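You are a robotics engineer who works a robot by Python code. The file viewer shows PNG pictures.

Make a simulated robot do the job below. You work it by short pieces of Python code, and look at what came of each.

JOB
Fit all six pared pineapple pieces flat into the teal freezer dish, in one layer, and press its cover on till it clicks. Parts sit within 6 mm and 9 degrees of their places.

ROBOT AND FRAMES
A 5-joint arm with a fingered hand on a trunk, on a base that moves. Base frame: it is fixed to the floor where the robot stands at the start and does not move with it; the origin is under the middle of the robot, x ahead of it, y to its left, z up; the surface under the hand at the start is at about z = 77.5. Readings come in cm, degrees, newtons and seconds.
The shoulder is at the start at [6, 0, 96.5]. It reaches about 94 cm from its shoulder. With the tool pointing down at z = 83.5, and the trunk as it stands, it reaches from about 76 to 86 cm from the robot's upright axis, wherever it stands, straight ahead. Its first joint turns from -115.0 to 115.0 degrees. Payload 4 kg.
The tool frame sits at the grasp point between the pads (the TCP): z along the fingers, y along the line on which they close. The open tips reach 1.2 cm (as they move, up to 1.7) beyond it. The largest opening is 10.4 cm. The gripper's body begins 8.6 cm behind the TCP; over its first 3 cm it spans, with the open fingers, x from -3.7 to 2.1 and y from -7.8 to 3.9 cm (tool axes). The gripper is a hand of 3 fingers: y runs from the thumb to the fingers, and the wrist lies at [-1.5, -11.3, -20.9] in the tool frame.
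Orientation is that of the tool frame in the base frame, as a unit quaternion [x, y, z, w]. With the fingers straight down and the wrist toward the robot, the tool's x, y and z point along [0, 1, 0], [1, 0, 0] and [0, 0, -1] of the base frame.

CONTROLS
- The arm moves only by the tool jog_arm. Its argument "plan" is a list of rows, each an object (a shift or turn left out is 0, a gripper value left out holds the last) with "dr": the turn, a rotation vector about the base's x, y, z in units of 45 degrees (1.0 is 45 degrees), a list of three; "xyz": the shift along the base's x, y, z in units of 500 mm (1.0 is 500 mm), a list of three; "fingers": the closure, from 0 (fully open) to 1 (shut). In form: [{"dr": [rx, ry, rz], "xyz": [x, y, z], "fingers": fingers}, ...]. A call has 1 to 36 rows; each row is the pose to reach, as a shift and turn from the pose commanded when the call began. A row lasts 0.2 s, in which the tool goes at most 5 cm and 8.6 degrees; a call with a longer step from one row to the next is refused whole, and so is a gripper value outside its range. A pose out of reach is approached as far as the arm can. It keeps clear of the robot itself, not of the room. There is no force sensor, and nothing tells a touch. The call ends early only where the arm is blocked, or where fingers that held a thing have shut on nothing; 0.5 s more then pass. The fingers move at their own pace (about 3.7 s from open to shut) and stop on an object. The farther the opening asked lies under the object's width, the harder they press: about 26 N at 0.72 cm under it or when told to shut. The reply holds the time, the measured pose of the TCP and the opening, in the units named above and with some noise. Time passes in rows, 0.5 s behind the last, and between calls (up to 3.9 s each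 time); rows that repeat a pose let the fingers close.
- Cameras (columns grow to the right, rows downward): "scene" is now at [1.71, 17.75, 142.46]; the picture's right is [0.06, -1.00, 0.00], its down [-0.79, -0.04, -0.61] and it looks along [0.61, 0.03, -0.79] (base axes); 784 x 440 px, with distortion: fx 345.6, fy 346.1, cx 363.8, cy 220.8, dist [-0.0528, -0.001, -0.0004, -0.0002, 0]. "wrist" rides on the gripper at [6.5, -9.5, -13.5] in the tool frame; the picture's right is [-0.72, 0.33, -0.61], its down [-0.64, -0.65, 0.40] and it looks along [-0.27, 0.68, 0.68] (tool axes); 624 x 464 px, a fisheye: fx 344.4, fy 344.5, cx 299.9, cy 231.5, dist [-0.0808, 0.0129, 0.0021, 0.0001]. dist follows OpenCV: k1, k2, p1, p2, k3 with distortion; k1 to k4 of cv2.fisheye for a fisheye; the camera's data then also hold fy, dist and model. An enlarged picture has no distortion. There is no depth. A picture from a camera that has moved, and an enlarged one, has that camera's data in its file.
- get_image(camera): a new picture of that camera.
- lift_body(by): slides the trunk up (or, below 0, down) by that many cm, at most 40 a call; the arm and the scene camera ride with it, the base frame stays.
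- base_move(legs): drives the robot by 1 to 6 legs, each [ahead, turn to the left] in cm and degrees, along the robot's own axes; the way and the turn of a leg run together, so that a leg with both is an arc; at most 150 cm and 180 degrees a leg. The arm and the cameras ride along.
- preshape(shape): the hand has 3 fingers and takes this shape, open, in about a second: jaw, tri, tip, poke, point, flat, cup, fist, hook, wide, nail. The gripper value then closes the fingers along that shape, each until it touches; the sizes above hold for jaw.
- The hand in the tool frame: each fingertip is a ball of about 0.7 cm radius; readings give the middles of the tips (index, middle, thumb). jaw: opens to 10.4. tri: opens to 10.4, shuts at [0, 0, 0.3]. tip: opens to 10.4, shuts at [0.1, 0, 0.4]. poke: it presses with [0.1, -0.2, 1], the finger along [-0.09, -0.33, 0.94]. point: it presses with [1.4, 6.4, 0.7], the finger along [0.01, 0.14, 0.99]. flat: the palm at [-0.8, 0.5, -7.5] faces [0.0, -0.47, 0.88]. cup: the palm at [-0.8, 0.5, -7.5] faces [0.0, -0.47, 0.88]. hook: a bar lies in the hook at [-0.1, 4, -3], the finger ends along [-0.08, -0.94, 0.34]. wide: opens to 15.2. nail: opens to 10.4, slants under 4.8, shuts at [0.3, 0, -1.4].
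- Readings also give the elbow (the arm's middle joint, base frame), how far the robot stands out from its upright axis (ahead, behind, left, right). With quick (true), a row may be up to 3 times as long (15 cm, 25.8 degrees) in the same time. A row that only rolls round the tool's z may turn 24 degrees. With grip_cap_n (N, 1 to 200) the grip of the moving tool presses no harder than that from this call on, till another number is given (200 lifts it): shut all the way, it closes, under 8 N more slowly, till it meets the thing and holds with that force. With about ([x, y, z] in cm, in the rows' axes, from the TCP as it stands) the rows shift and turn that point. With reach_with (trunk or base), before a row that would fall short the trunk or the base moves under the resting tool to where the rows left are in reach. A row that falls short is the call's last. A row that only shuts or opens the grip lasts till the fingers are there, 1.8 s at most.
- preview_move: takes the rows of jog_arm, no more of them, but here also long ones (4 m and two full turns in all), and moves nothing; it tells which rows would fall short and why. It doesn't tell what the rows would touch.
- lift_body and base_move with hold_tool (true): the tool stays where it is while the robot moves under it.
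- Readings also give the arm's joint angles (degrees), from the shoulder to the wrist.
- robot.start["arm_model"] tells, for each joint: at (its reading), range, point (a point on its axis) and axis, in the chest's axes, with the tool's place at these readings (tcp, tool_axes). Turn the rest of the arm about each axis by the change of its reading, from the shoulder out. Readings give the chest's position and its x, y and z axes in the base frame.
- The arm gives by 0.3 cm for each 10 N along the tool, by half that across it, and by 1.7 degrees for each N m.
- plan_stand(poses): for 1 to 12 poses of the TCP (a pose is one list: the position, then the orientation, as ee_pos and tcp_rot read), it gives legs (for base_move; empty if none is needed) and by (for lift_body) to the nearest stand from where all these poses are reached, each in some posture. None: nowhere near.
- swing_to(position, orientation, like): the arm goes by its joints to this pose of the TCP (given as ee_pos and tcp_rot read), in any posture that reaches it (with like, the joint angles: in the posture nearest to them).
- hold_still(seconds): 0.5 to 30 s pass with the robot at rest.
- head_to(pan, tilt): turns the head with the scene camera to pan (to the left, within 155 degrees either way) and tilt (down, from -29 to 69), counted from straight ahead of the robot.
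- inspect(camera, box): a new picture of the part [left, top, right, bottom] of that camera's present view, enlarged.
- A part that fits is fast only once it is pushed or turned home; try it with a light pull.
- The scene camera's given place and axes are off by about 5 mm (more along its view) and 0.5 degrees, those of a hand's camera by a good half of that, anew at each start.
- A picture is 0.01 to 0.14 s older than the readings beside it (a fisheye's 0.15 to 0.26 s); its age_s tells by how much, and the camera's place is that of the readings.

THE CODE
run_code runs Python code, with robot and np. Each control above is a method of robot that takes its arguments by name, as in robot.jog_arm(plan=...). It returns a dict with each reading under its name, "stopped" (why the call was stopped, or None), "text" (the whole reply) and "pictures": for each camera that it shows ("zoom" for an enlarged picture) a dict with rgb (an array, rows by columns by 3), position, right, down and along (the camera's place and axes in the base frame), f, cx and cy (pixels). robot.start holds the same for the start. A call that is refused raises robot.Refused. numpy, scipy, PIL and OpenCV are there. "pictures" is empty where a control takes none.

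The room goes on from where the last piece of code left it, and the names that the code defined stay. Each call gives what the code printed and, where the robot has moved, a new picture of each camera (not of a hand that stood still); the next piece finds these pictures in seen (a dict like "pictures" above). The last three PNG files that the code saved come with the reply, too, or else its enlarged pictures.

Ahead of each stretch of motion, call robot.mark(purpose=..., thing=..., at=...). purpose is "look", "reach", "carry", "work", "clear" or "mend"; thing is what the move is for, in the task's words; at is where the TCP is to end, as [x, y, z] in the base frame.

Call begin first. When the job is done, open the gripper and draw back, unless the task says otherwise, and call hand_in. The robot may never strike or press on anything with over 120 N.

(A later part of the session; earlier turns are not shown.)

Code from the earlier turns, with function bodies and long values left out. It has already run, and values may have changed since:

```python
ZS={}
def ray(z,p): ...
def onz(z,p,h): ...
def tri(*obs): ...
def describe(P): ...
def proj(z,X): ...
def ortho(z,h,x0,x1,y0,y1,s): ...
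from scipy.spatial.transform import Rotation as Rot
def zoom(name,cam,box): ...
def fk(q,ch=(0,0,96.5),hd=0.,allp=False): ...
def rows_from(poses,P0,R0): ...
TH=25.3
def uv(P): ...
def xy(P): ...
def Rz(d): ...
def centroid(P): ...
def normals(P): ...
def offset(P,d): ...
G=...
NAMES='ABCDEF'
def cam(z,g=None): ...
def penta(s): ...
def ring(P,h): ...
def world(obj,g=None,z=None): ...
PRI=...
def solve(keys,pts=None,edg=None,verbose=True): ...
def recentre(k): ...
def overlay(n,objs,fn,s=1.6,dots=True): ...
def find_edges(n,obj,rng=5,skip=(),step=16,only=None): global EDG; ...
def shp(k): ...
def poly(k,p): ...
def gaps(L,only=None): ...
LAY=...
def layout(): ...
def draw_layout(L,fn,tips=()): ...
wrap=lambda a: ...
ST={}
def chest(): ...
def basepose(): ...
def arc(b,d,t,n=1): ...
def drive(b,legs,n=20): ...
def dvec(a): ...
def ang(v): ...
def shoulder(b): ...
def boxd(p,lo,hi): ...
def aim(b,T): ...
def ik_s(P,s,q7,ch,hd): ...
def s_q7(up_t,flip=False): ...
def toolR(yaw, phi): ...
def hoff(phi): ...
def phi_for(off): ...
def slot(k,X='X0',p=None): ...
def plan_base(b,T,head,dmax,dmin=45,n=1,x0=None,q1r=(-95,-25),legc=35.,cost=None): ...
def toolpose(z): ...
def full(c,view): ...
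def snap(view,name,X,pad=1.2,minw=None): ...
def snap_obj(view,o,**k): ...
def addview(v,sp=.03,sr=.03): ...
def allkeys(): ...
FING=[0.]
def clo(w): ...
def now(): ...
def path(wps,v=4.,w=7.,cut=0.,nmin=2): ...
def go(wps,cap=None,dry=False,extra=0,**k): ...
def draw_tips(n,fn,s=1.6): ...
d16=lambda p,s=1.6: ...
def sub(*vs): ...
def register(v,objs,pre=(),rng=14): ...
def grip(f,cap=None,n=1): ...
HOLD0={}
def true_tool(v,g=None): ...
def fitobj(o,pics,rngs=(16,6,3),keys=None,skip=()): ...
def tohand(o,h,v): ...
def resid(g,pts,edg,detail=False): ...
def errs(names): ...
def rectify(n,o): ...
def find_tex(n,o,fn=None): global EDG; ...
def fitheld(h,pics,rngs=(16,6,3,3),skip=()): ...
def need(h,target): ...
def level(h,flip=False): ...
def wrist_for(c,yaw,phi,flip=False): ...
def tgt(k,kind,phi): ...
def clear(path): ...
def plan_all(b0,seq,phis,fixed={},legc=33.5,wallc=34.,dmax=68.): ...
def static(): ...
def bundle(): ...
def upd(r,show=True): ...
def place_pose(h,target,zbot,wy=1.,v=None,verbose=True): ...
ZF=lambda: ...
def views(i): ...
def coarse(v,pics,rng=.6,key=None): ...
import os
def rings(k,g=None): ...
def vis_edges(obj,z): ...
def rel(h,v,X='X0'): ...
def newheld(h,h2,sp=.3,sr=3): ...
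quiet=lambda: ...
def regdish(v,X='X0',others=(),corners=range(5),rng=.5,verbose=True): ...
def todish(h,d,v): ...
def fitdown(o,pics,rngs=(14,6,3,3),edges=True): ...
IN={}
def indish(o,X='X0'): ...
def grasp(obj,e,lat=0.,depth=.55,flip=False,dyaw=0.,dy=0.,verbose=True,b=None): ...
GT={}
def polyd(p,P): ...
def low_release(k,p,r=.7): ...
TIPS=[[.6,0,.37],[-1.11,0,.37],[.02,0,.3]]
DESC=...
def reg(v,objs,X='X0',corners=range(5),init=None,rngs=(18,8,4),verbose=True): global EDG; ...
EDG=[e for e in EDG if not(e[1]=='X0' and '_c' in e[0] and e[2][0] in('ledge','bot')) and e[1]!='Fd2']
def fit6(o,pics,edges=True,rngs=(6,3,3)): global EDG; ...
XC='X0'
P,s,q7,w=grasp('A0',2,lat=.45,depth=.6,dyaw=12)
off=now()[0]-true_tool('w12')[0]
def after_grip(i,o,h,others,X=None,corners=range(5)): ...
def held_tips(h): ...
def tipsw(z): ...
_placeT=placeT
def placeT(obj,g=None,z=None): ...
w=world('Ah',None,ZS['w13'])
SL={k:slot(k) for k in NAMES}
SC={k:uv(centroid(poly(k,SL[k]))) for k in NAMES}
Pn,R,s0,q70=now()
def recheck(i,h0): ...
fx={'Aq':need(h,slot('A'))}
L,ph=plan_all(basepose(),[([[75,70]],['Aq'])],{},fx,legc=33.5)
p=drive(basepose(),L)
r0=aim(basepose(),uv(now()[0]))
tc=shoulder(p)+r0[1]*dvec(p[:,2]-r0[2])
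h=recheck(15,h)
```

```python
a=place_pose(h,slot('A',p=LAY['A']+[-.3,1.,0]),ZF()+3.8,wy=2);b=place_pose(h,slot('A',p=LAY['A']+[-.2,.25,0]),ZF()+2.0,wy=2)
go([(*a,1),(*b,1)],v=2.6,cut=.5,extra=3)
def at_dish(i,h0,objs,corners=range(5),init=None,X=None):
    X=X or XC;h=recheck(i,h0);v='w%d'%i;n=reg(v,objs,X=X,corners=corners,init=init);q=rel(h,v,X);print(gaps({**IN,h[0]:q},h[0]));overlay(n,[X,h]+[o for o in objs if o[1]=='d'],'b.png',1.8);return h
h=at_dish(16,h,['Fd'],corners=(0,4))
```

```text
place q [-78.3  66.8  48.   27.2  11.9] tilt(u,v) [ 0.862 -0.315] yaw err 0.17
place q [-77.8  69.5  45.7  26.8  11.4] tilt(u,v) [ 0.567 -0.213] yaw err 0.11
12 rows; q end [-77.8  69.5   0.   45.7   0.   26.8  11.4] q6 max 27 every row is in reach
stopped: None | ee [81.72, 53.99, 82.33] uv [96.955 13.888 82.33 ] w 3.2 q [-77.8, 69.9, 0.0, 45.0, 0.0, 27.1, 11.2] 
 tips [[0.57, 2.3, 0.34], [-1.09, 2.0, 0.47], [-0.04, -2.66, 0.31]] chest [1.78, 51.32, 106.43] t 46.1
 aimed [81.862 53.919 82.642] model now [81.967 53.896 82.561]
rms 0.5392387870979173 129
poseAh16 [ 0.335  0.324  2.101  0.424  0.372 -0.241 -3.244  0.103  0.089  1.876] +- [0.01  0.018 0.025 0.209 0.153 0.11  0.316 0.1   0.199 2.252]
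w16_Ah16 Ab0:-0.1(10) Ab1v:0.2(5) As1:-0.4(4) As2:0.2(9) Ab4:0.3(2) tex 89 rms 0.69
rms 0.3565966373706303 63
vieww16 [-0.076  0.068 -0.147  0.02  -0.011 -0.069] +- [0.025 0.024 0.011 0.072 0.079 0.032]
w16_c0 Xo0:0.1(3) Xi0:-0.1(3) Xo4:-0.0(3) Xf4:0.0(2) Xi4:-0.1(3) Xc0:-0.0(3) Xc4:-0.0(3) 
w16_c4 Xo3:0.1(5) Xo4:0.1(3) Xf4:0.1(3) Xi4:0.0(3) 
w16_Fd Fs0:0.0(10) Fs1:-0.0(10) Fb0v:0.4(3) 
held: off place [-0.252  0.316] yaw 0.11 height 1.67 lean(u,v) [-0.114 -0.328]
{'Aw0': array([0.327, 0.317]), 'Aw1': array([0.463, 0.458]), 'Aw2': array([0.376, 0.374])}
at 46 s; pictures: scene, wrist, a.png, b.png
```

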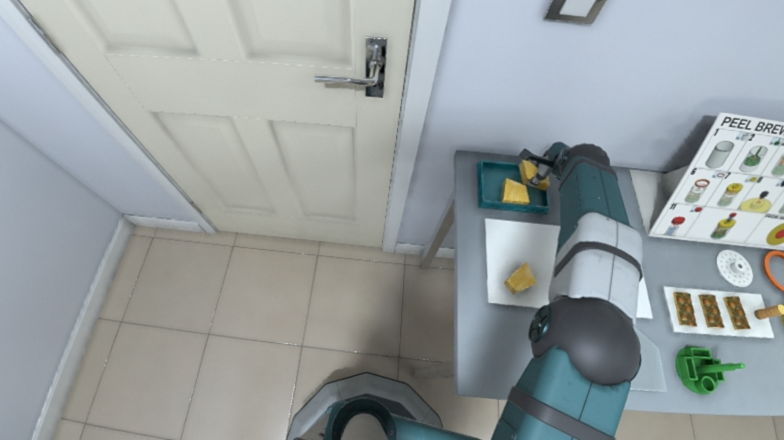

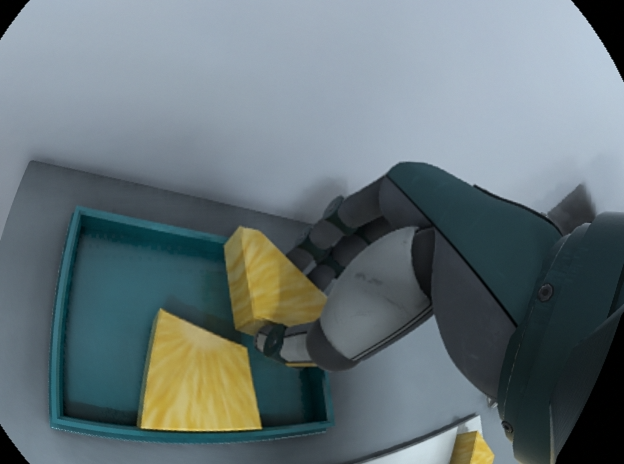

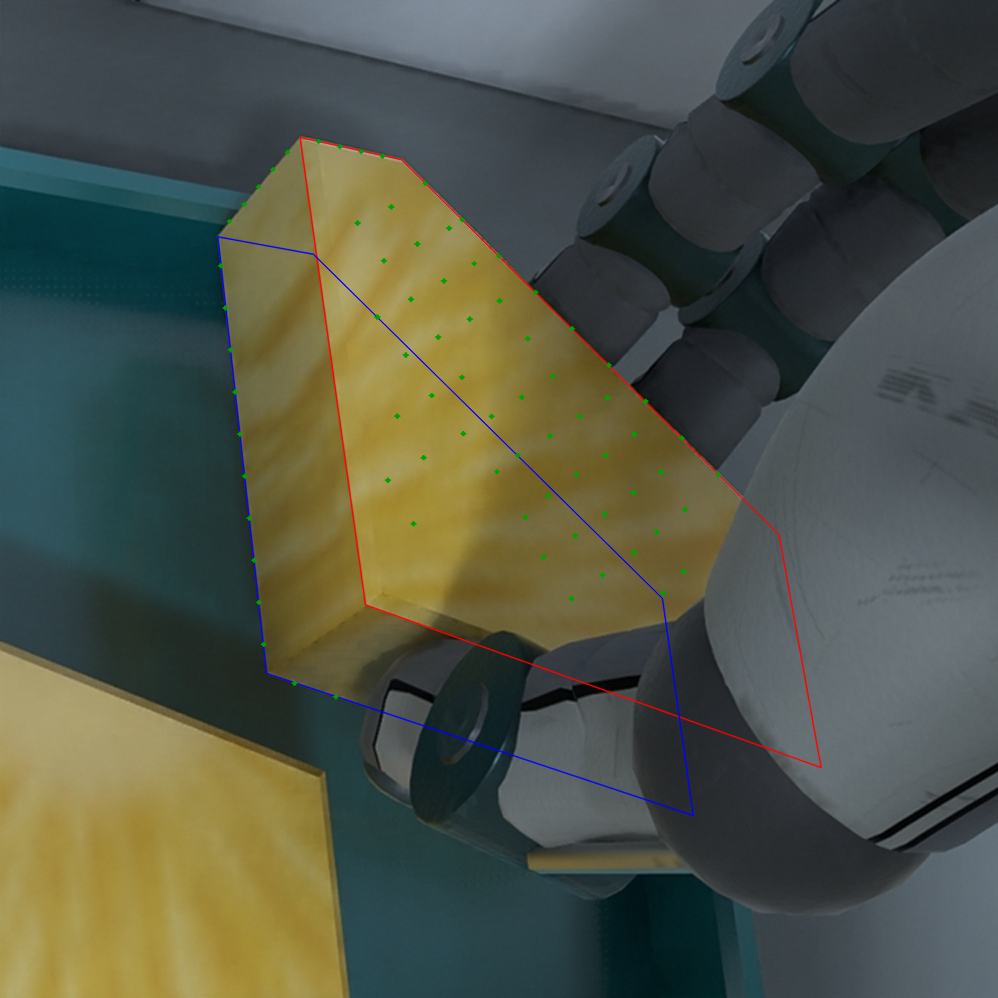

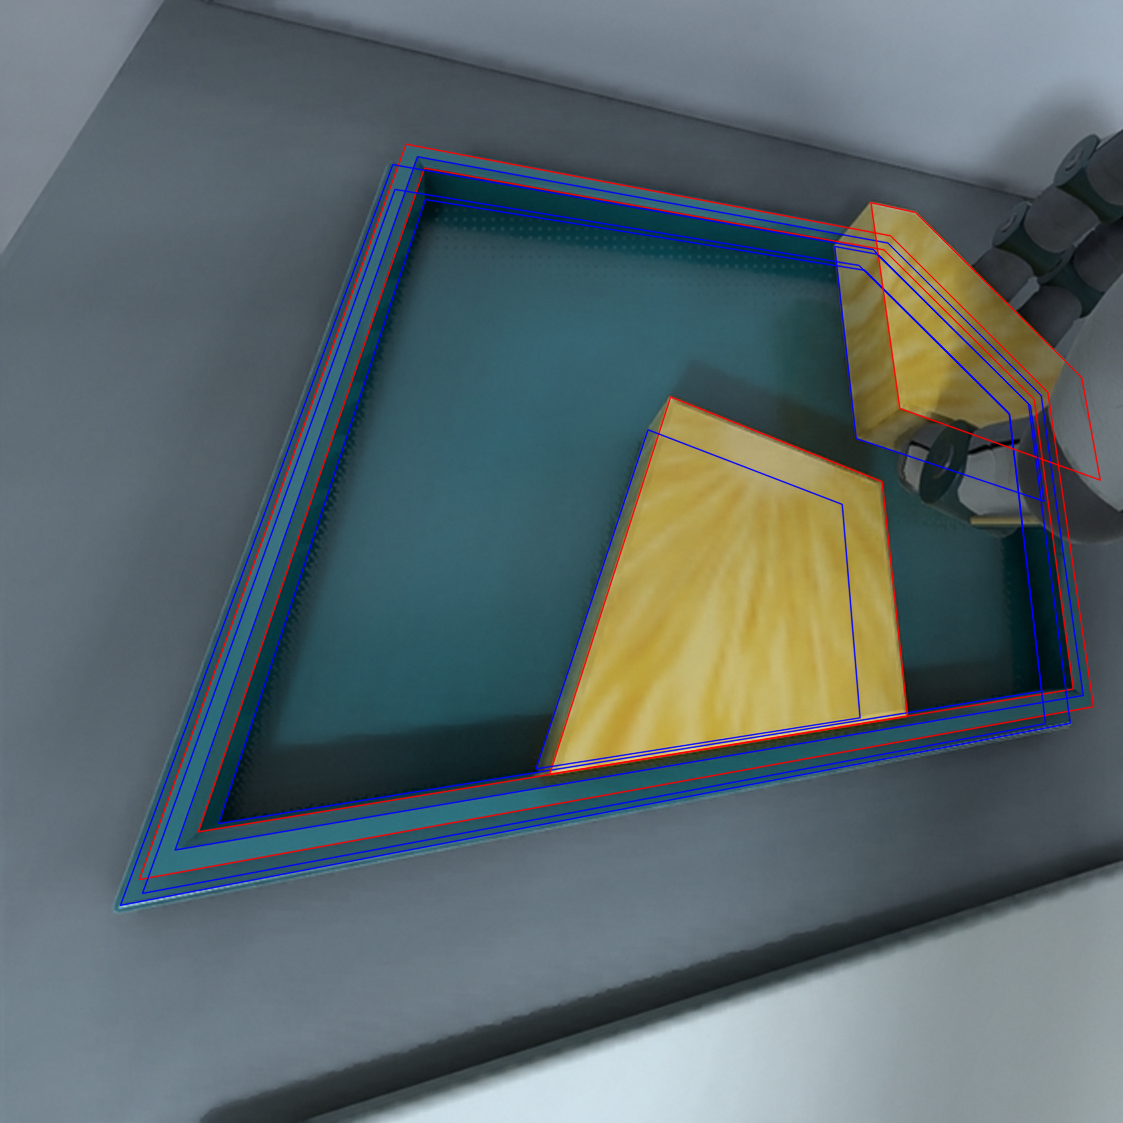

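```python
def reg(v,objs,X='X0',corners=range(5),init=None,rngs=(18,8,4),verbose=True):
    global EDG
    EDG=[e for e in EDG if ZS[e[0]]['view']!=v or e[1][1]=='h']
    if init is not None: G['view'+v]=np.r_[G['view'+init][:3],0,0,0] if isinstance(init,str) else np.array(init,float)
    pics=[(snap_obj(v,o),o) for o in objs];pics=[p for p in pics if p[0]];E=lambda:[e for e in sub(v) if e[1][1]!='h']
    for r in rngs if pics else ():
        for m,o in pics:
            find_edges(m,o,rng=r)
            if v[0]=='w': find_tex(m,o)
        solve(['view'+v],[],E(),verbose=False)
    CN=[];n=None
    if X:
        n=snap_obj(v,X,pad=1.08);W=world(X);CN=[c for c in[snap(v,'c%d'%i,np.array([W[a][i] for a in W]),minw=48) for i in corners] if c]
    for r in (5,3):
        for c in CN: find_edges(c,X,rng=r,step=8,only=('out','in','ct','floor'))
        EDG=[e[:5]+(.4,) if e[0] in CN else e for e in EDG]
        for m,o in pics: 
            find_edges(m,o,rng=r)
            if v[0]=='w': find_tex(m,o)
        EDG=[e[:5]+(e[5]*2,) if e[2][0]=='pt' and e[0] in dict(pics) else e for e in EDG]
        solve(['view'+v],[],E(),verbose=r==3)
    if verbose: errs(CN+[p[0] for p in pics])
    return n
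reg('w16',['Fd'],corners=(0,3,4));q=rel(h,'w16');held_tips(h)
print([round(polyd((c@Rz(q[2]).T)[:2]+q[:2],poly('F',IN['F'])),2) for c in GT['A'][0]])
a=place_pose(h,slot('A',p=LAY['A']+[-.13,.12,0]),ZF()+1.2,wy=2,v='w16');b=place_pose(h,slot('A',p=LAY['A']+[-.04,.04,0]),ZF()+.85,wy=2,v='w16')
go([(*a,1),(*b,1)],v=.5,cut=.4,extra=3)
h=at_dish(17,h,['Fd'],corners=(0,3,4),init='w16')
```

```text
rms 0.3551642573283758 243
vieww16 [-0.038  0.07  -0.14   0.02   0.103 -0.08 ] +- [0.013 0.007 0.005 0.018 0.043 0.01 ]
w16_c0 Xo0:0.2(3) Xi0:0.0(3) Xo4:-0.1(3) Xf4:0.3(3) Xi4:-0.2(3) Xc0:0.0(3) Xc4:-0.2(3) 
w16_c3 Xo2:0.1(5) Xi2:-0.0(4) Xo3:0.0(2) Xc2:0.2(4) Xc3:-0.3(2) Xi3:-0.1(2) 
w16_c4 Xo3:-0.2(5) Xo4:0.1(3) Xf4:0.1(3) Xi4:-0.2(3) 
w16_Fd Fs0:0.2(10) Fs1:-0.1(10) Fb0v:0.4(3) tex 160 rms 0.35
held: off place [-0.248  0.314] yaw 0.10 height 1.65 lean(u,v) [-0.011 -0.377]
tips under top [0.733 0.929 0.772] lowest release 0.63 s,q7 [142.02  10.56]
[np.float64(5.56), np.float64(5.54), np.float64(0.86)]
place q [-77.7  70.8  44.1  27.   11.1] tilt(u,v) [ 0.295 -0.112] yaw err 0.06
place q [-77.7  71.5  43.3  27.1  11.1] tilt(u,v) [ 0.276 -0.105] yaw err 0.05
7 rows; q end [-77.7  71.5   0.   43.3   0.   27.1  11.1] q6 max 27 every row is in reach
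stopped: None | ee [82.0, 53.75, 81.72] uv [97.105 13.551 81.72 ] w 3.2 q [-77.7, 71.1, 0.0, 44.0, 0.0, 26.9, 11.1] 
 tips [[0.57, 2.3, 0.34], [-1.09, 2.0, 0.47], [-0.04, -2.66, 0.31]] chest [1.78, 51.32, 106.43] t 47.6
 aimed [82.267 53.741 81.756] model now [82.101 53.763 81.745]
rms 0.5411653345344639 126
poseAh17 [ 0.34   0.32   2.095  0.426  0.396 -0.267 -3.44   0.104  0.087  2.665] +- [0.01  0.018 0.026 0.213 0.157 0.111 0.324 0.1   0.199 2.254]
w17_Ah17 Ab0:-0.1(9) Ab1v:0.3(5) As1:-0.4(4) As2:0.2(9) Ab4:0.2(2) tex 87 rms 0.70
rms 0.38370397174591875 244
vieww17 [ 0.074 -0.02  -0.016  0.035  0.014 -0.013] +- [0.012 0.006 0.005 0.017 0.042 0.01 ]
w17_c0 Xo0:0.2(3) Xi0:-0.0(3) Xo4:-0.1(3) Xf4:0.2(2) Xi4:-0.4(3) Xc0:-0.1(3) Xc4:-0.3(3) 
w17_c3 Xo2:0.1(4) Xf2:-0.4(2) Xi2:0.0(4) Xo3:0.0(2) Xc2:0.2(4) Xc3:-0.4(2) Xi3:-0.3(2) 
w17_c4 Xo3:-0.0(5) Xo4:0.3(3) Xf4:0.3(3) Xi4:0.2(3) 
w17_Fd Fs0:0.2(10) Fs1:-0.1(10) Fb0v:0.5(3) tex 161 rms 0.41
held: off place [-0.168  0.128] yaw 0.11 height 0.93 lean(u,v) [-0.058 -0.355]
{'Aw0': array([0.244, 0.234]), 'Aw1': array([0.275, 0.27 ]), 'Aw2': array([0.187, 0.186])}
at 48 s; pictures: scene, wrist, a.png, b.png
```

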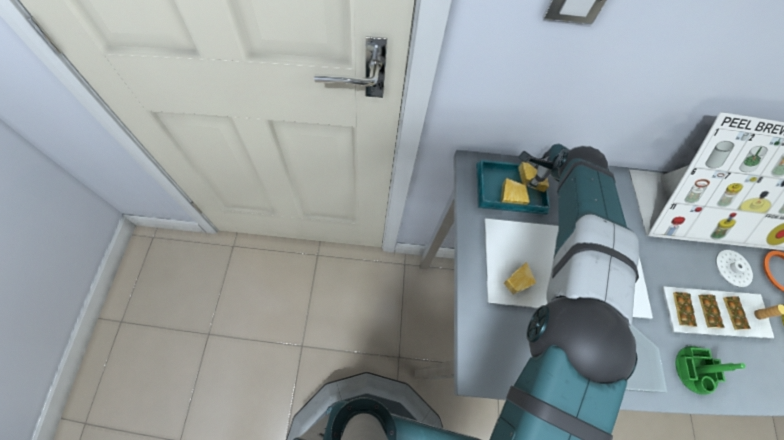

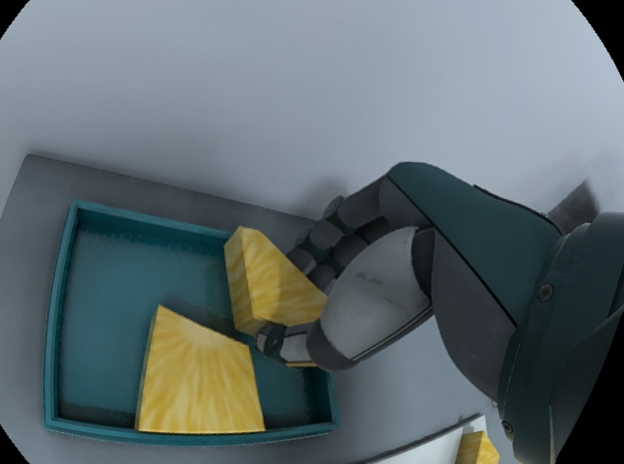

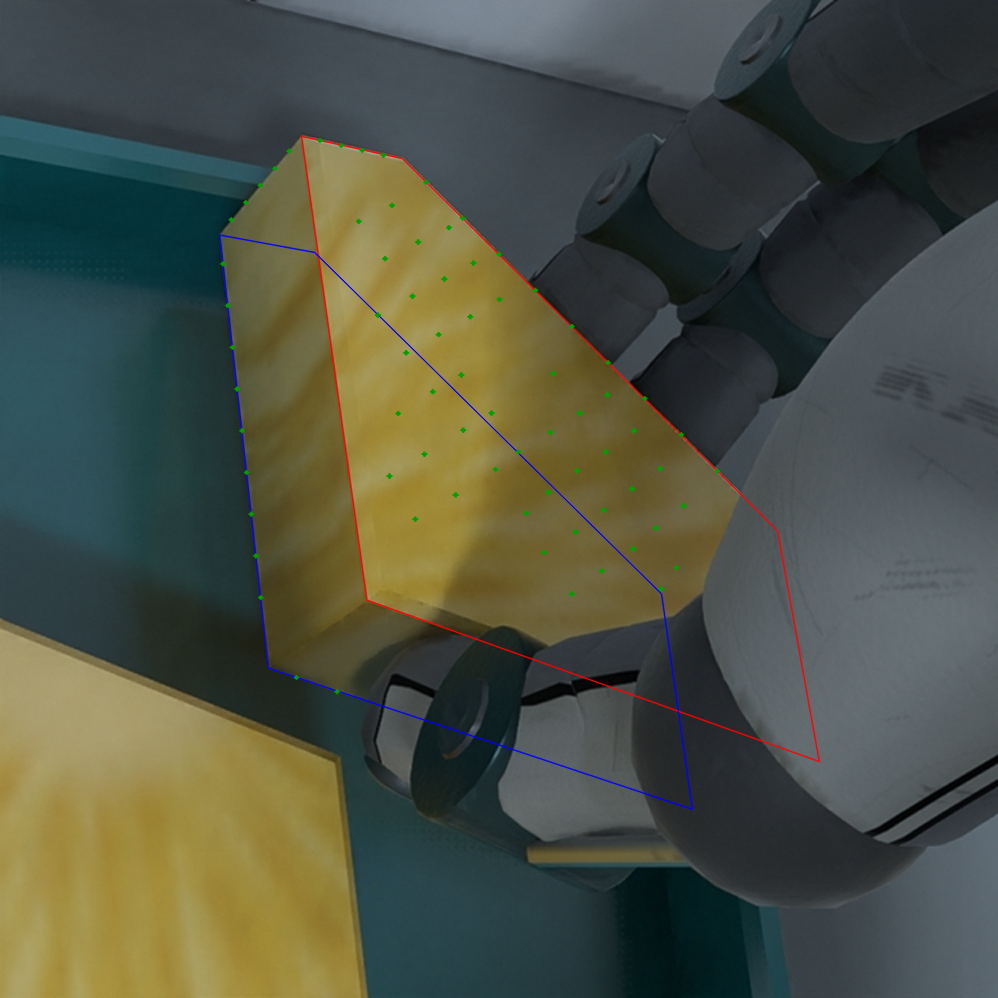

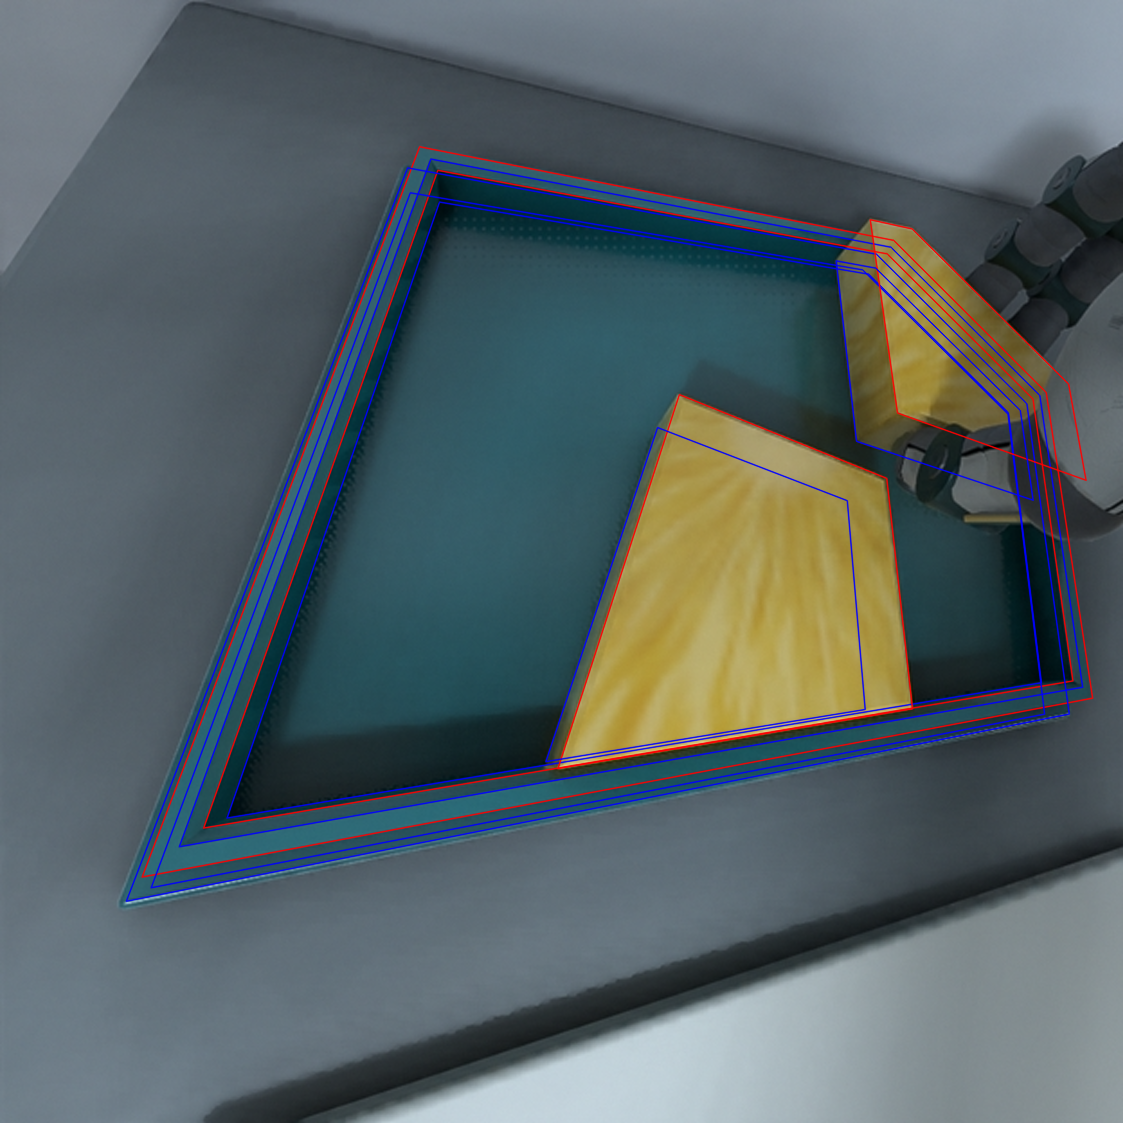

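```python
b=place_pose(h,slot('A',p=LAY['A']+[.03,-.03,0]),ZF()+.68,wy=2,v='w17')
go([(*b,1)],v=.5,extra=3)
h=at_dish(18,h,['Fd'],corners=(0,3,4),init='w17');os.remove('a.png')
```

```text
place q [-77.6  72.   42.6  27.3  11.1] tilt(u,v) [ 0.327 -0.125] yaw err 0.06
6 rows; q end [-77.6  72.    0.   42.6   0.   27.3  11.1] q6 max 27 every row is in reach
stopped: None | ee [82.22, 53.55, 81.41] uv [97.219 13.276 81.41 ] w 3.2 q [-77.6, 72.1, 0.0, 42.4, 0.0, 27.5, 11.0] 
 tips [[0.57, 2.3, 0.34], [-1.09, 2.0, 0.47], [-0.04, -2.66, 0.31]] chest [1.78, 51.32, 106.43] t 48.9
 aimed [82.345 53.705 81.499] model now [82.358 53.638 81.514]
rms 0.5276421218652552 126
poseAh18 [ 0.344  0.319  2.098  0.325  0.333  0.154 -3.307  0.103  0.089  2.084] +- [0.01  0.018 0.026 0.212 0.154 0.111 0.326 0.1   0.199 2.244]
w18_Ah18 Ab0:-0.1(10) Ab1v:0.3(5) As1:-0.3(4) As2:0.2(9) Ab4:0.3(2) tex 86 rms 0.68
rms 0.3590389587203979 246
vieww18 [ 0.031 -0.009  0.013 -0.03   0.029 -0.013] +- [0.012 0.006 0.005 0.017 0.041 0.01 ]
w18_c0 Xo0:0.1(3) Xi0:0.0(3) Xo4:-0.0(3) Xf4:0.1(2) Xi4:-0.2(3) Xc0:-0.1(3) Xc4:-0.3(3) 
w18_c3 Xo2:0.0(4) Xi2:-0.0(4) Xo3:0.1(2) Xc2:-0.1(4) Xc3:-0.1(2) 
w18_c4 Xo3:-0.1(5) Xi3:-0.1(5) Xo4:0.0(3) Xf4:0.0(3) Xi4:-0.2(3) 
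w18_Fd Fs0:0.3(10) Fs1:-0.0(10) Fb0v:0.5(3) tex 162 rms 0.38
held: off place [-0.011 -0.06 ] yaw -0.36 height 0.66 lean(u,v) [-0.043 -0.209]
{'Aw0': array([0.065, 0.065]), 'Aw1': array([0.006, 0.05 ]), 'Aw2': array([0.005, 0.025])}
at 49 s; pictures: scene, wrist, b.png
```

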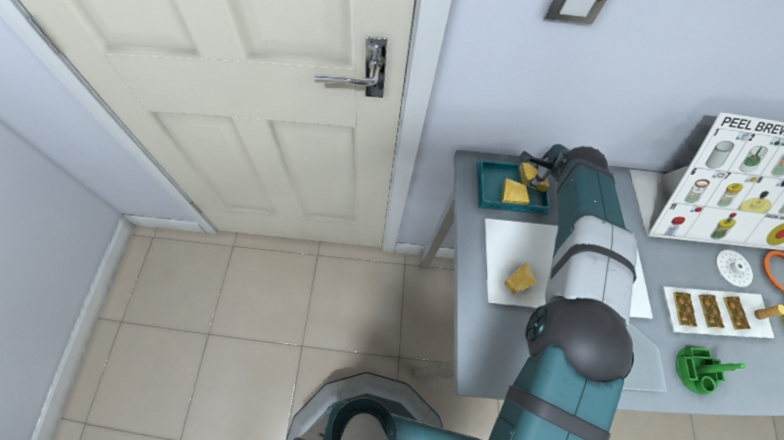

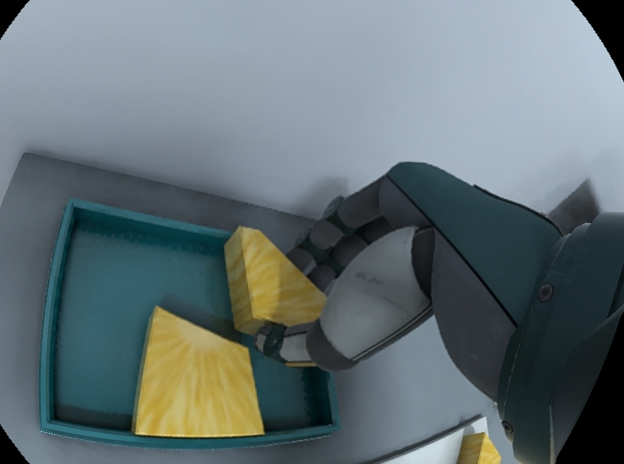

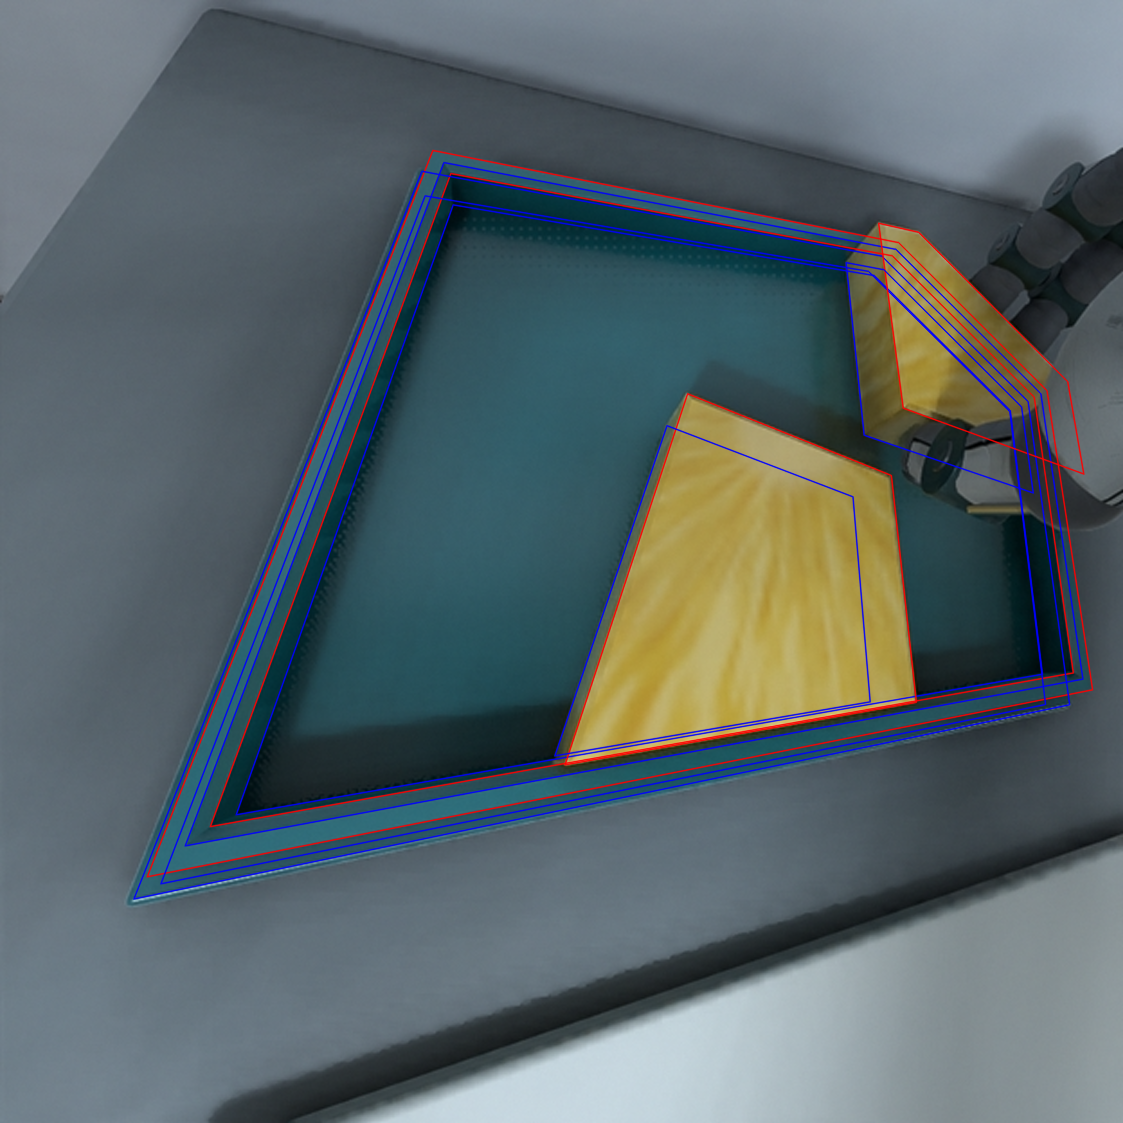

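```python
robot.mark(purpose='clear',thing=DESC['A'],at=(now()[0]+[0,0,3]).round(1).tolist())
grip(clo(4.1),n=3)
def after_release(i,h,objs,corners):
    views(i);v='w%d'%i;n=reg(v,objs,X=XC,corners=corners,init='w%d'%(i-1));o=h[0]+'d';todish(h,o,v);m=snap_obj(v,o,pad=1.4);fitdown(o,[m],rngs=(20,8,4,3));fit6(o,[m]);indish(o,XC);overlay(m,[o,XC],'a.png')
after_release(19,h,['Fd'],(0,3,4))
```

```text
stopped: None | ee [82.24, 53.56, 81.41] uv [97.241 13.277 81.41 ] w 4.06 q [-77.6, 72.2, 0.0, 42.3, 0.0, 27.6, 11.1] 
 tips [[0.56, 2.81, 0.46], [-1.15, 2.74, 0.4], [-0.04, -2.92, 0.31]] chest [1.78, 51.32, 106.43] t 50.3
rms 0.378366730691644 246
vieww19 [ 0.022 -0.03   0.037 -0.006  0.066 -0.017] +- [0.012 0.006 0.005 0.017 0.041 0.01 ]
w19_c0 Xo0:0.2(3) Xi0:0.1(3) Xo4:-0.0(3) Xf4:0.3(2) Xi4:-0.3(3) Xc0:0.1(3) Xc4:-0.2(3) 
w19_c3 Xo2:0.0(4) Xi2:-0.1(4) Xo3:0.1(2) Xc2:0.2(4) Xc3:-0.1(2) 
w19_c4 Xo3:0.2(5) Xi3:-0.0(5) Xo4:-0.0(3) Xf4:0.1(3) Xi4:-0.2(3) 
w19_Fd Fs0:0.2(10) Fs1:-0.2(10) Fb0v:0.5(3) tex 162 rms 0.39
rms 0.5888891380821487 112
poseAd [82.55  54.331 60.731] +- [0.003 0.002 0.073]
w19_Ad Ab0:-0.0(9) Ab1v:0.3(4) As1:-0.5(4) As2:-0.2(10) tex 85 rms 0.72
rms 0.560722649291278 118
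poseAs [82.55  54.331 78.658  0.212  0.008 60.727] +- [0.015 0.006 0.017 0.176 0.175 0.102]
w19_Ad Ab0:-0.0(9) Ab1v:0.3(4) As1:-0.5(4) As2:-0.2(10) Ab0:-0.2(9) Ab1v:0.4(4) As1:-0.4(4) As2:0.0(10) tex 170 rms 0.71
bottom over floor [0.091 0.081 0.077 0.073 0.079]
As off place [-0.004 -0.001] yaw 0.58 {'Aw0': array([0.102, 0.082]), 'Aw1': array([0.093, 0.039]), 'Aw2': array([0.052, 0.03 ])}
Ad off place [-0.004 -0.001] yaw 0.58 {'Aw0': array([0.102, 0.082]), 'Aw1': array([0.093, 0.039]), 'Aw2': array([0.052, 0.029])}
at 50 s; pictures: scene, wrist, a.png
```

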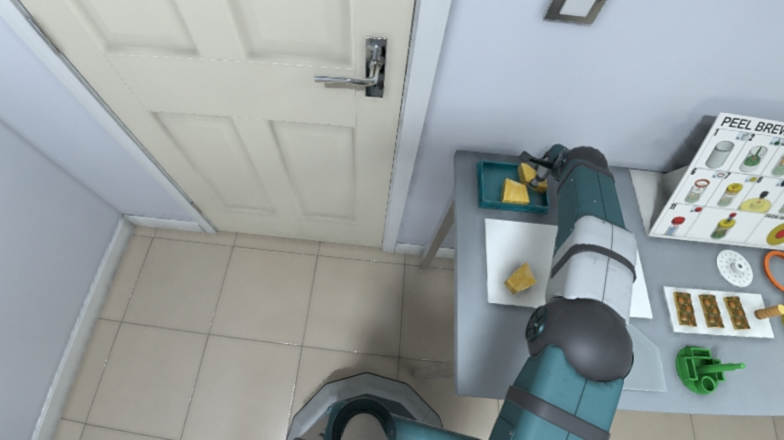

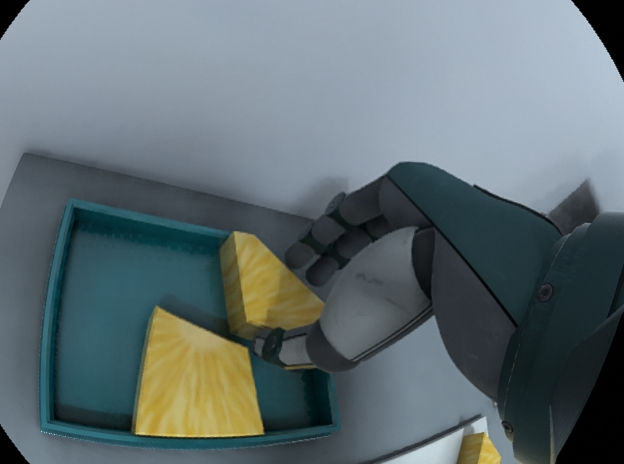

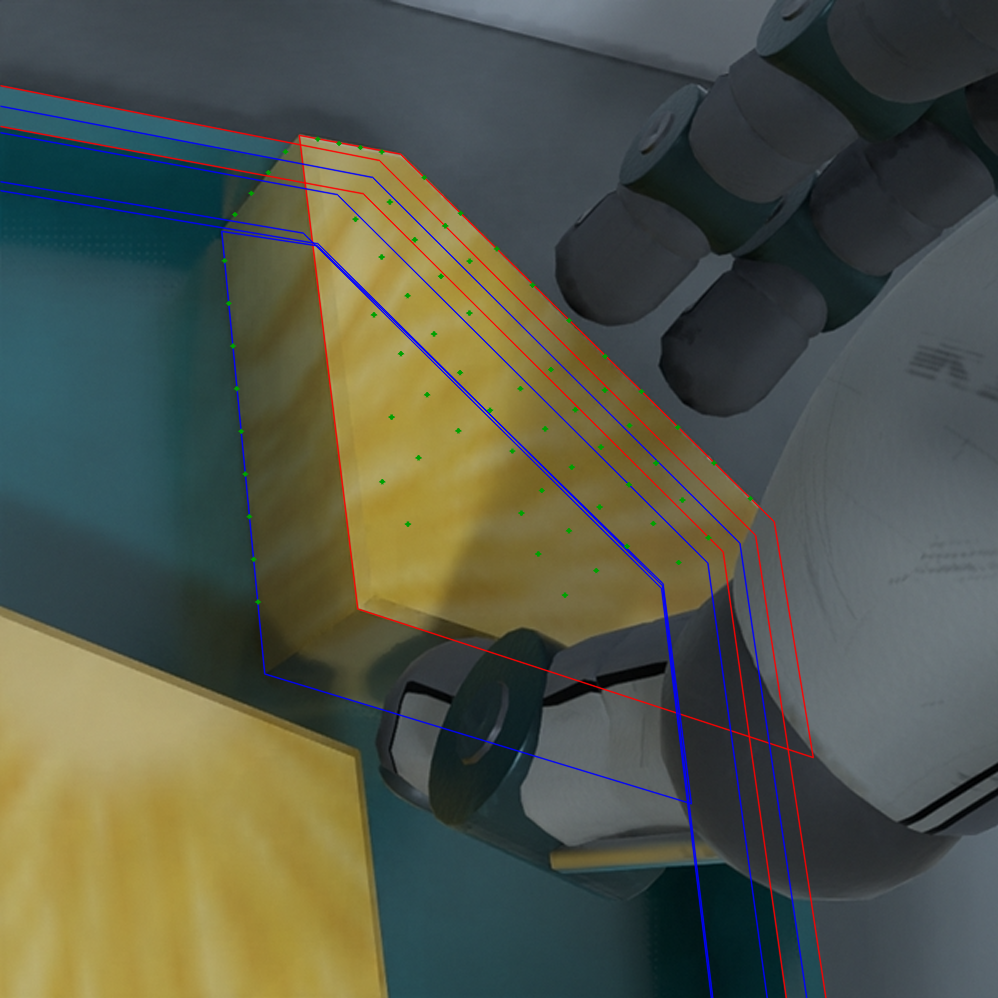

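```python
ONB={'B':'B0','C':'C0','D':'D0','E':'E0'}
def tip_clear(o,op=.7):
    C,ey=GT[o[0]];R,t=placeT(o);Cw=(C+np.outer([op,op,-op],ey))@R.T+t
    print('open tips to neighbours',{k:[round(polyd(c[:2],world(m)['bot'][:,:2])-.75,2) for c in Cw] for k,m in ONB.items() if k!=o[0]})
for dy_,lat in ((9,0),(12,0),(12,.3)):
    P,s,q7,w=grasp('E0',0,lat=lat,depth=.55,dyaw=dy_);tip_clear('E0')
def need_g(o,P,s,q7,b=None):
    ch,hd=chest()
    if b is not None: ch=np.array([*xy(b[:2]),ch[2]]);hd=b[2]+TH
    q=ik_s(P,s,q7,ch,hd);Pt,Rt_=fk(q,ch,hd);R,t=placeT(o);h=o[0]+'hx';HOLD0[h]=Rt_.T@R;G['pose'+h]=np.r_[Rt_.T@(t-Pt),0,0,0];print('pick q',q.round(1),'place s,q7',level(h)[2]);return need(h,slot(o[0]) if o[0]!='L' else G['pose'+XC])
P,s,q7,w=grasp('E0',0,lat=.1,depth=.55,dyaw=12);fx={'Eq':need_g('E0',P,s,q7)}
L2,ph=plan_all(basepose(),[([[3,-12],[11,15]],['Eq']),([[-40,-43]],['Bp']),([[52,57]],['Bq'])],{'B':(7,6.5,10)},fx,legc=33.)
L2,ph=plan_all(basepose(),[([[3,-12],[11,15]],['Eq']),([[-50,-60]],['Bp']),([[40,50]],['Bq'])],{'B':(-7,-10,-6.5)},fx,legc=33.)
```

```text
phi 3.9 width 4.91 along edges ['1.7/4.9', '3.4/4.9', '2.5/3.9'] depths [0.581 0.696 0.55 ] P [76.006 30.455 80.619] lowest release 0.26
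open tips to neighbours {'B': [np.float64(25.7), np.float64(26.19), np.float64(19.12)], 'C': [np.float64(15.81), np.float64(15.69), np.float64(8.3)], 'D': [np.float64(6.99), np.float64(7.56), np.float64(1.04)]}
phi 1.7 width 4.95 along edges ['1.5/4.9', '3.3/4.9', '2.3/3.9'] depths [0.602 0.654 0.55 ] P [76.026 30.456 80.62 ] lowest release 0.26
open tips to neighbours {'B': [np.float64(25.64), np.float64(26.13), np.float64(19.23)], 'C': [np.float64(15.83), np.float64(15.69), np.float64(8.36)], 'D': [np.float64(6.94), np.float64(7.48), np.float64(1.19)]}
phi 1.6 width 4.86 along edges ['1.8/4.9', '3.6/4.9', '2.0/3.9'] depths [0.604 0.651 0.55 ] P [75.931 30.172 80.62 ] lowest release 0.26
open tips to neighbours {'B': [np.float64(25.72), np.float64(26.22), np.float64(19.41)], 'C': [np.float64(15.79), np.float64(15.68), np.float64(8.45)], 'D': [np.float64(7.01), np.float64(7.61), np.float64(1.4)]}
phi 1.7 width 4.92 along edges ['1.6/4.9', '3.4/4.9', '2.2/3.9'] depths [0.603 0.653 0.55 ] P [75.994 30.361 80.62 ] lowest release 0.26
pick q [-60.2  61.8   0.   63.9   0.   17.2   2.8] place s,q7 [142.957   2.753]
cost 173.10320234809467
[[-1.4, -18.1], [15.3, 15.3]] -> [  19.    32.5 -101.3] clear [32.9 26.8 82.6]
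     Eq head -3.5 (want -3.5) dist 63.3 q1 -97.8 phi 0.0
[[-42.6, -47.5]] -> [  42.8   66.4 -148.8] clear [32.9 26.7 63.8]
     Bp head -50.5 (want -50.6) dist 67.7 q1 -98.3 phi 6.5
[[52.4, 58.8]] -> [ 18.1  22.7 -90. ] clear [32.8 26.7 68.2]
     Bq head -0.5 (want -0.5) dist 68.1 q1 -89.6 phi 6.5
cost 196.27434938623063
[[-0.6, -19.1], [14.6, 17.1]] -> [  19.    32.5 -100.7] clear [33.  26.8 82.9]
     Eq head -3.5 (want -3.5) dist 63.2 q1 -97.2 phi 0.0
[[-58.1, -65.2]] -> [  56.6   72.6 -165.8] clear [33.  26.9 50. ]
     Bp head -67.6 (want -67.7) dist 67.7 q1 -98.2 phi -6.5
[[42.4, 49.7]] -> [  24.8   46.7 -116.1] clear [32.5 26.5 54. ]
     Bq head -17.6 (want -17.5) dist 68.0 q1 -98.6 phi -6.5
at 50 s; pictures: none, as the robot has not moved
```

```python
Pn,R,s0,q70=now();off=Pn-true_tool('w19')[0];print(off)
robot.mark(purpose='reach',thing=DESC['E'],at=P.round(1).tolist())
go([(Pn+[0,0,2.8],s0,q70,FING[0]),(P+off+[0,0,2.3],s,q7,clo(w+1.3))],v=3.0,cut=.3,extra=3)
views(20);reg('w20',['D0','C0'],X=None,init='w19')
def refresh(o,o2,v):
    G['pose'+o2]=G['pose'+o].copy();n=snap_obj(v,o2,pad=1.7);overlay(n,[o],'a.png');draw_tips(n,'a.png');fitdown(o2,[n]);print('moved',G['pose'+o2]-G['pose'+o])
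refresh('E0','E1','w20')
```

```text
[ 0.141 -0.071  0.142]
14 rows; q end [-60.1  59.6   0.   63.9   0.   19.5   2.8] q6 max 29 every row is in reach
stopped: None | ee [76.1, 30.37, 83.19] uv [81.78  -5.065 83.19 ] w 6.51 q [-60.1, 59.4, 0.0, 64.0, 0.0, 19.5, 3.0] 
 tips [[0.67, 3.89, 0.49], [-1.09, 3.96, 0.39], [0.07, -3.99, 0.26]] chest [1.78, 51.32, 106.43] t 53.2
 aimed [76.136 30.291 83.062] model now [76.135 30.249 83.251]
rms 0.278968222229612 250
vieww20 [ 0.007  0.093 -0.104 -0.096 -0.093 -0.029] +- [0.026 0.024 0.012 0.079 0.087 0.047]
w20_D0 Ds0:-0.1(10) Ds1:-0.5(10) Ds2:0.1(10) Ds3v:0.5(2) Db3:0.2(10) tex 202 rms 0.25
rms 0.4660308643160359 148
poseE1 [76.306 30.044 -0.003] +- [0.002 0.003 0.073]
w20_E1 Es0:-0.3(10) Es1:0.3(6) Eb2:0.1(7) Eb3:-0.4(10) Eb0v:-0.1(4) tex 111 rms 0.53
moved [ 0.002  0.006 -0.003]
at 53 s; pictures: scene, wrist, a.png
```

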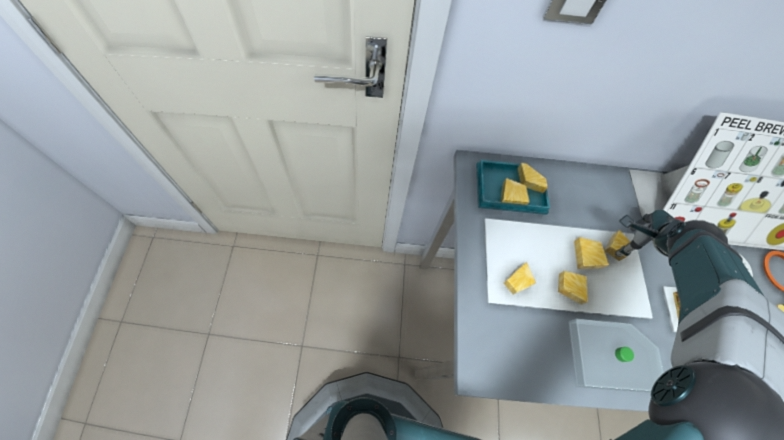

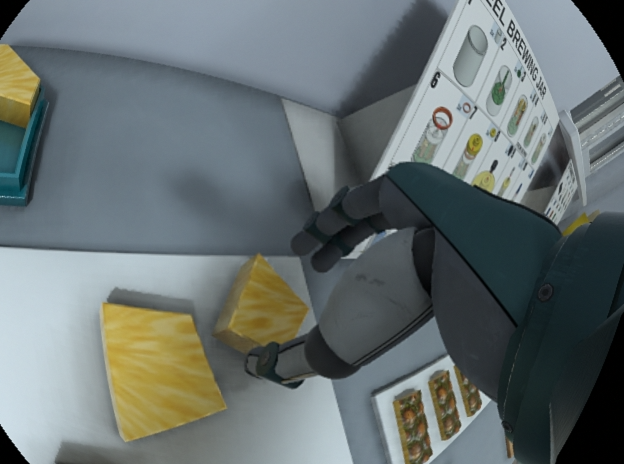

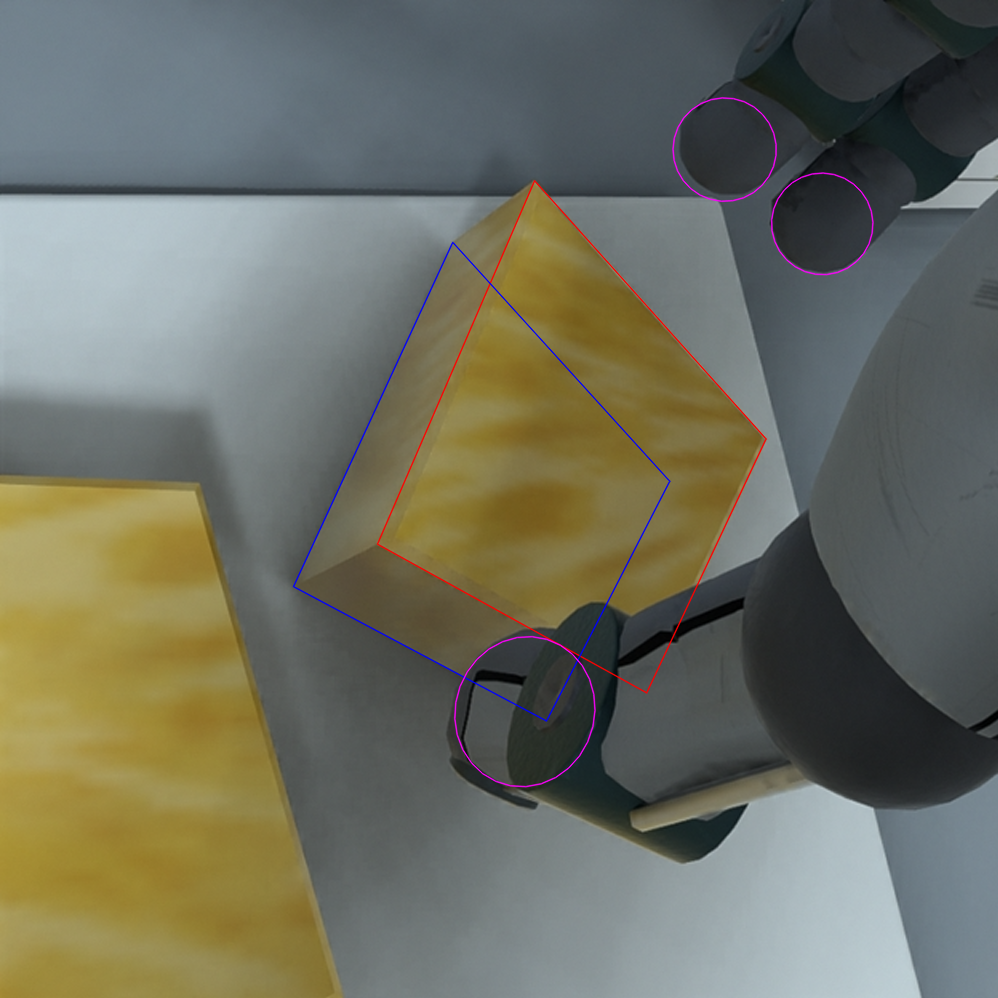

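```python
P,s,q7,w=grasp('E1',0,lat=.1,depth=.5,dyaw=12)
off=now()[0]-true_tool('w20')[0];print(off)
go([(P+off,s,q7,FING[0])],v=1.2,extra=1)
grip(1.,5,n=2)
after_grip(21,'E1','Eh',['D0'])
```

```text
phi 1.7 width 4.92 along edges ['1.6/4.9', '3.4/4.9', '2.2/3.9'] depths [0.553 0.603 0.5  ] P [75.997 30.367 80.67 ] lowest release 0.21
[ 0.135 -0.184  0.175]
5 rows; q end [-60.1  61.9   0.   63.3   0.   17.7   2.8] q6 max 19 every row is in reach
stopped: None | ee [76.02, 30.45, 80.68] uv [81.741 -4.958 80.68 ] w 6.51 q [-60.2, 61.7, 0.0, 63.8, 0.0, 17.4, 3.0] 
 tips [[0.67, 3.89, 0.49], [-1.09, 3.96, 0.39], [0.07, -3.99, 0.26]] chest [1.78, 51.32, 106.43] t 54.4
 aimed [76.131 30.184 80.845] model now [76.081 30.394 80.842]
stopped: None | ee [76.02, 30.45, 80.66] uv [81.741 -4.958 80.66 ] w 4.19 q [-60.2, 61.7, 0.0, 63.8, 0.0, 17.3, 3.0] 
 tips [[0.59, 2.92, 0.4], [-1.1, 2.62, 0.33], [-0.01, -3.0, 0.28]] chest [1.78, 51.32, 106.43] t 56.1
rms 0.28646844584587866 252
vieww21 [ 0.056  0.106  0.002 -0.109 -0.112 -0.114] +- [0.022 0.021 0.01  0.078 0.086 0.047]
w21_D0 Ds0:-0.1(10) Ds1:-0.6(10) Ds2:0.2(10) Ds3v:0.4(2) Db3:0.1(10) Db0v:0.2(2) tex 202 rms 0.22
rms 0.5942389283685112 128
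poseEh [-0.364  0.355  2.269 -0.046  0.306  0.307 -2.207  0.101  0.097  0.57 ] +- [0.012 0.022 0.032 0.168 0.179 0.092 0.321 0.1   0.199 3.485]
w21_Eh Es0:0.1(9) Eb2:0.1(4) Eb3:-0.0(10) Eb0v:0.3(5) tex 90 rms 0.79
bottom over board [-0.017 -0.043 -0.044 -0.023] shift [-0.073  0.065]
tips under top [0.573 0.616 0.529] lowest release 0.23 s,q7 [142.865   2.363]
at 56 s; pictures: scene, wrist, a.png
```

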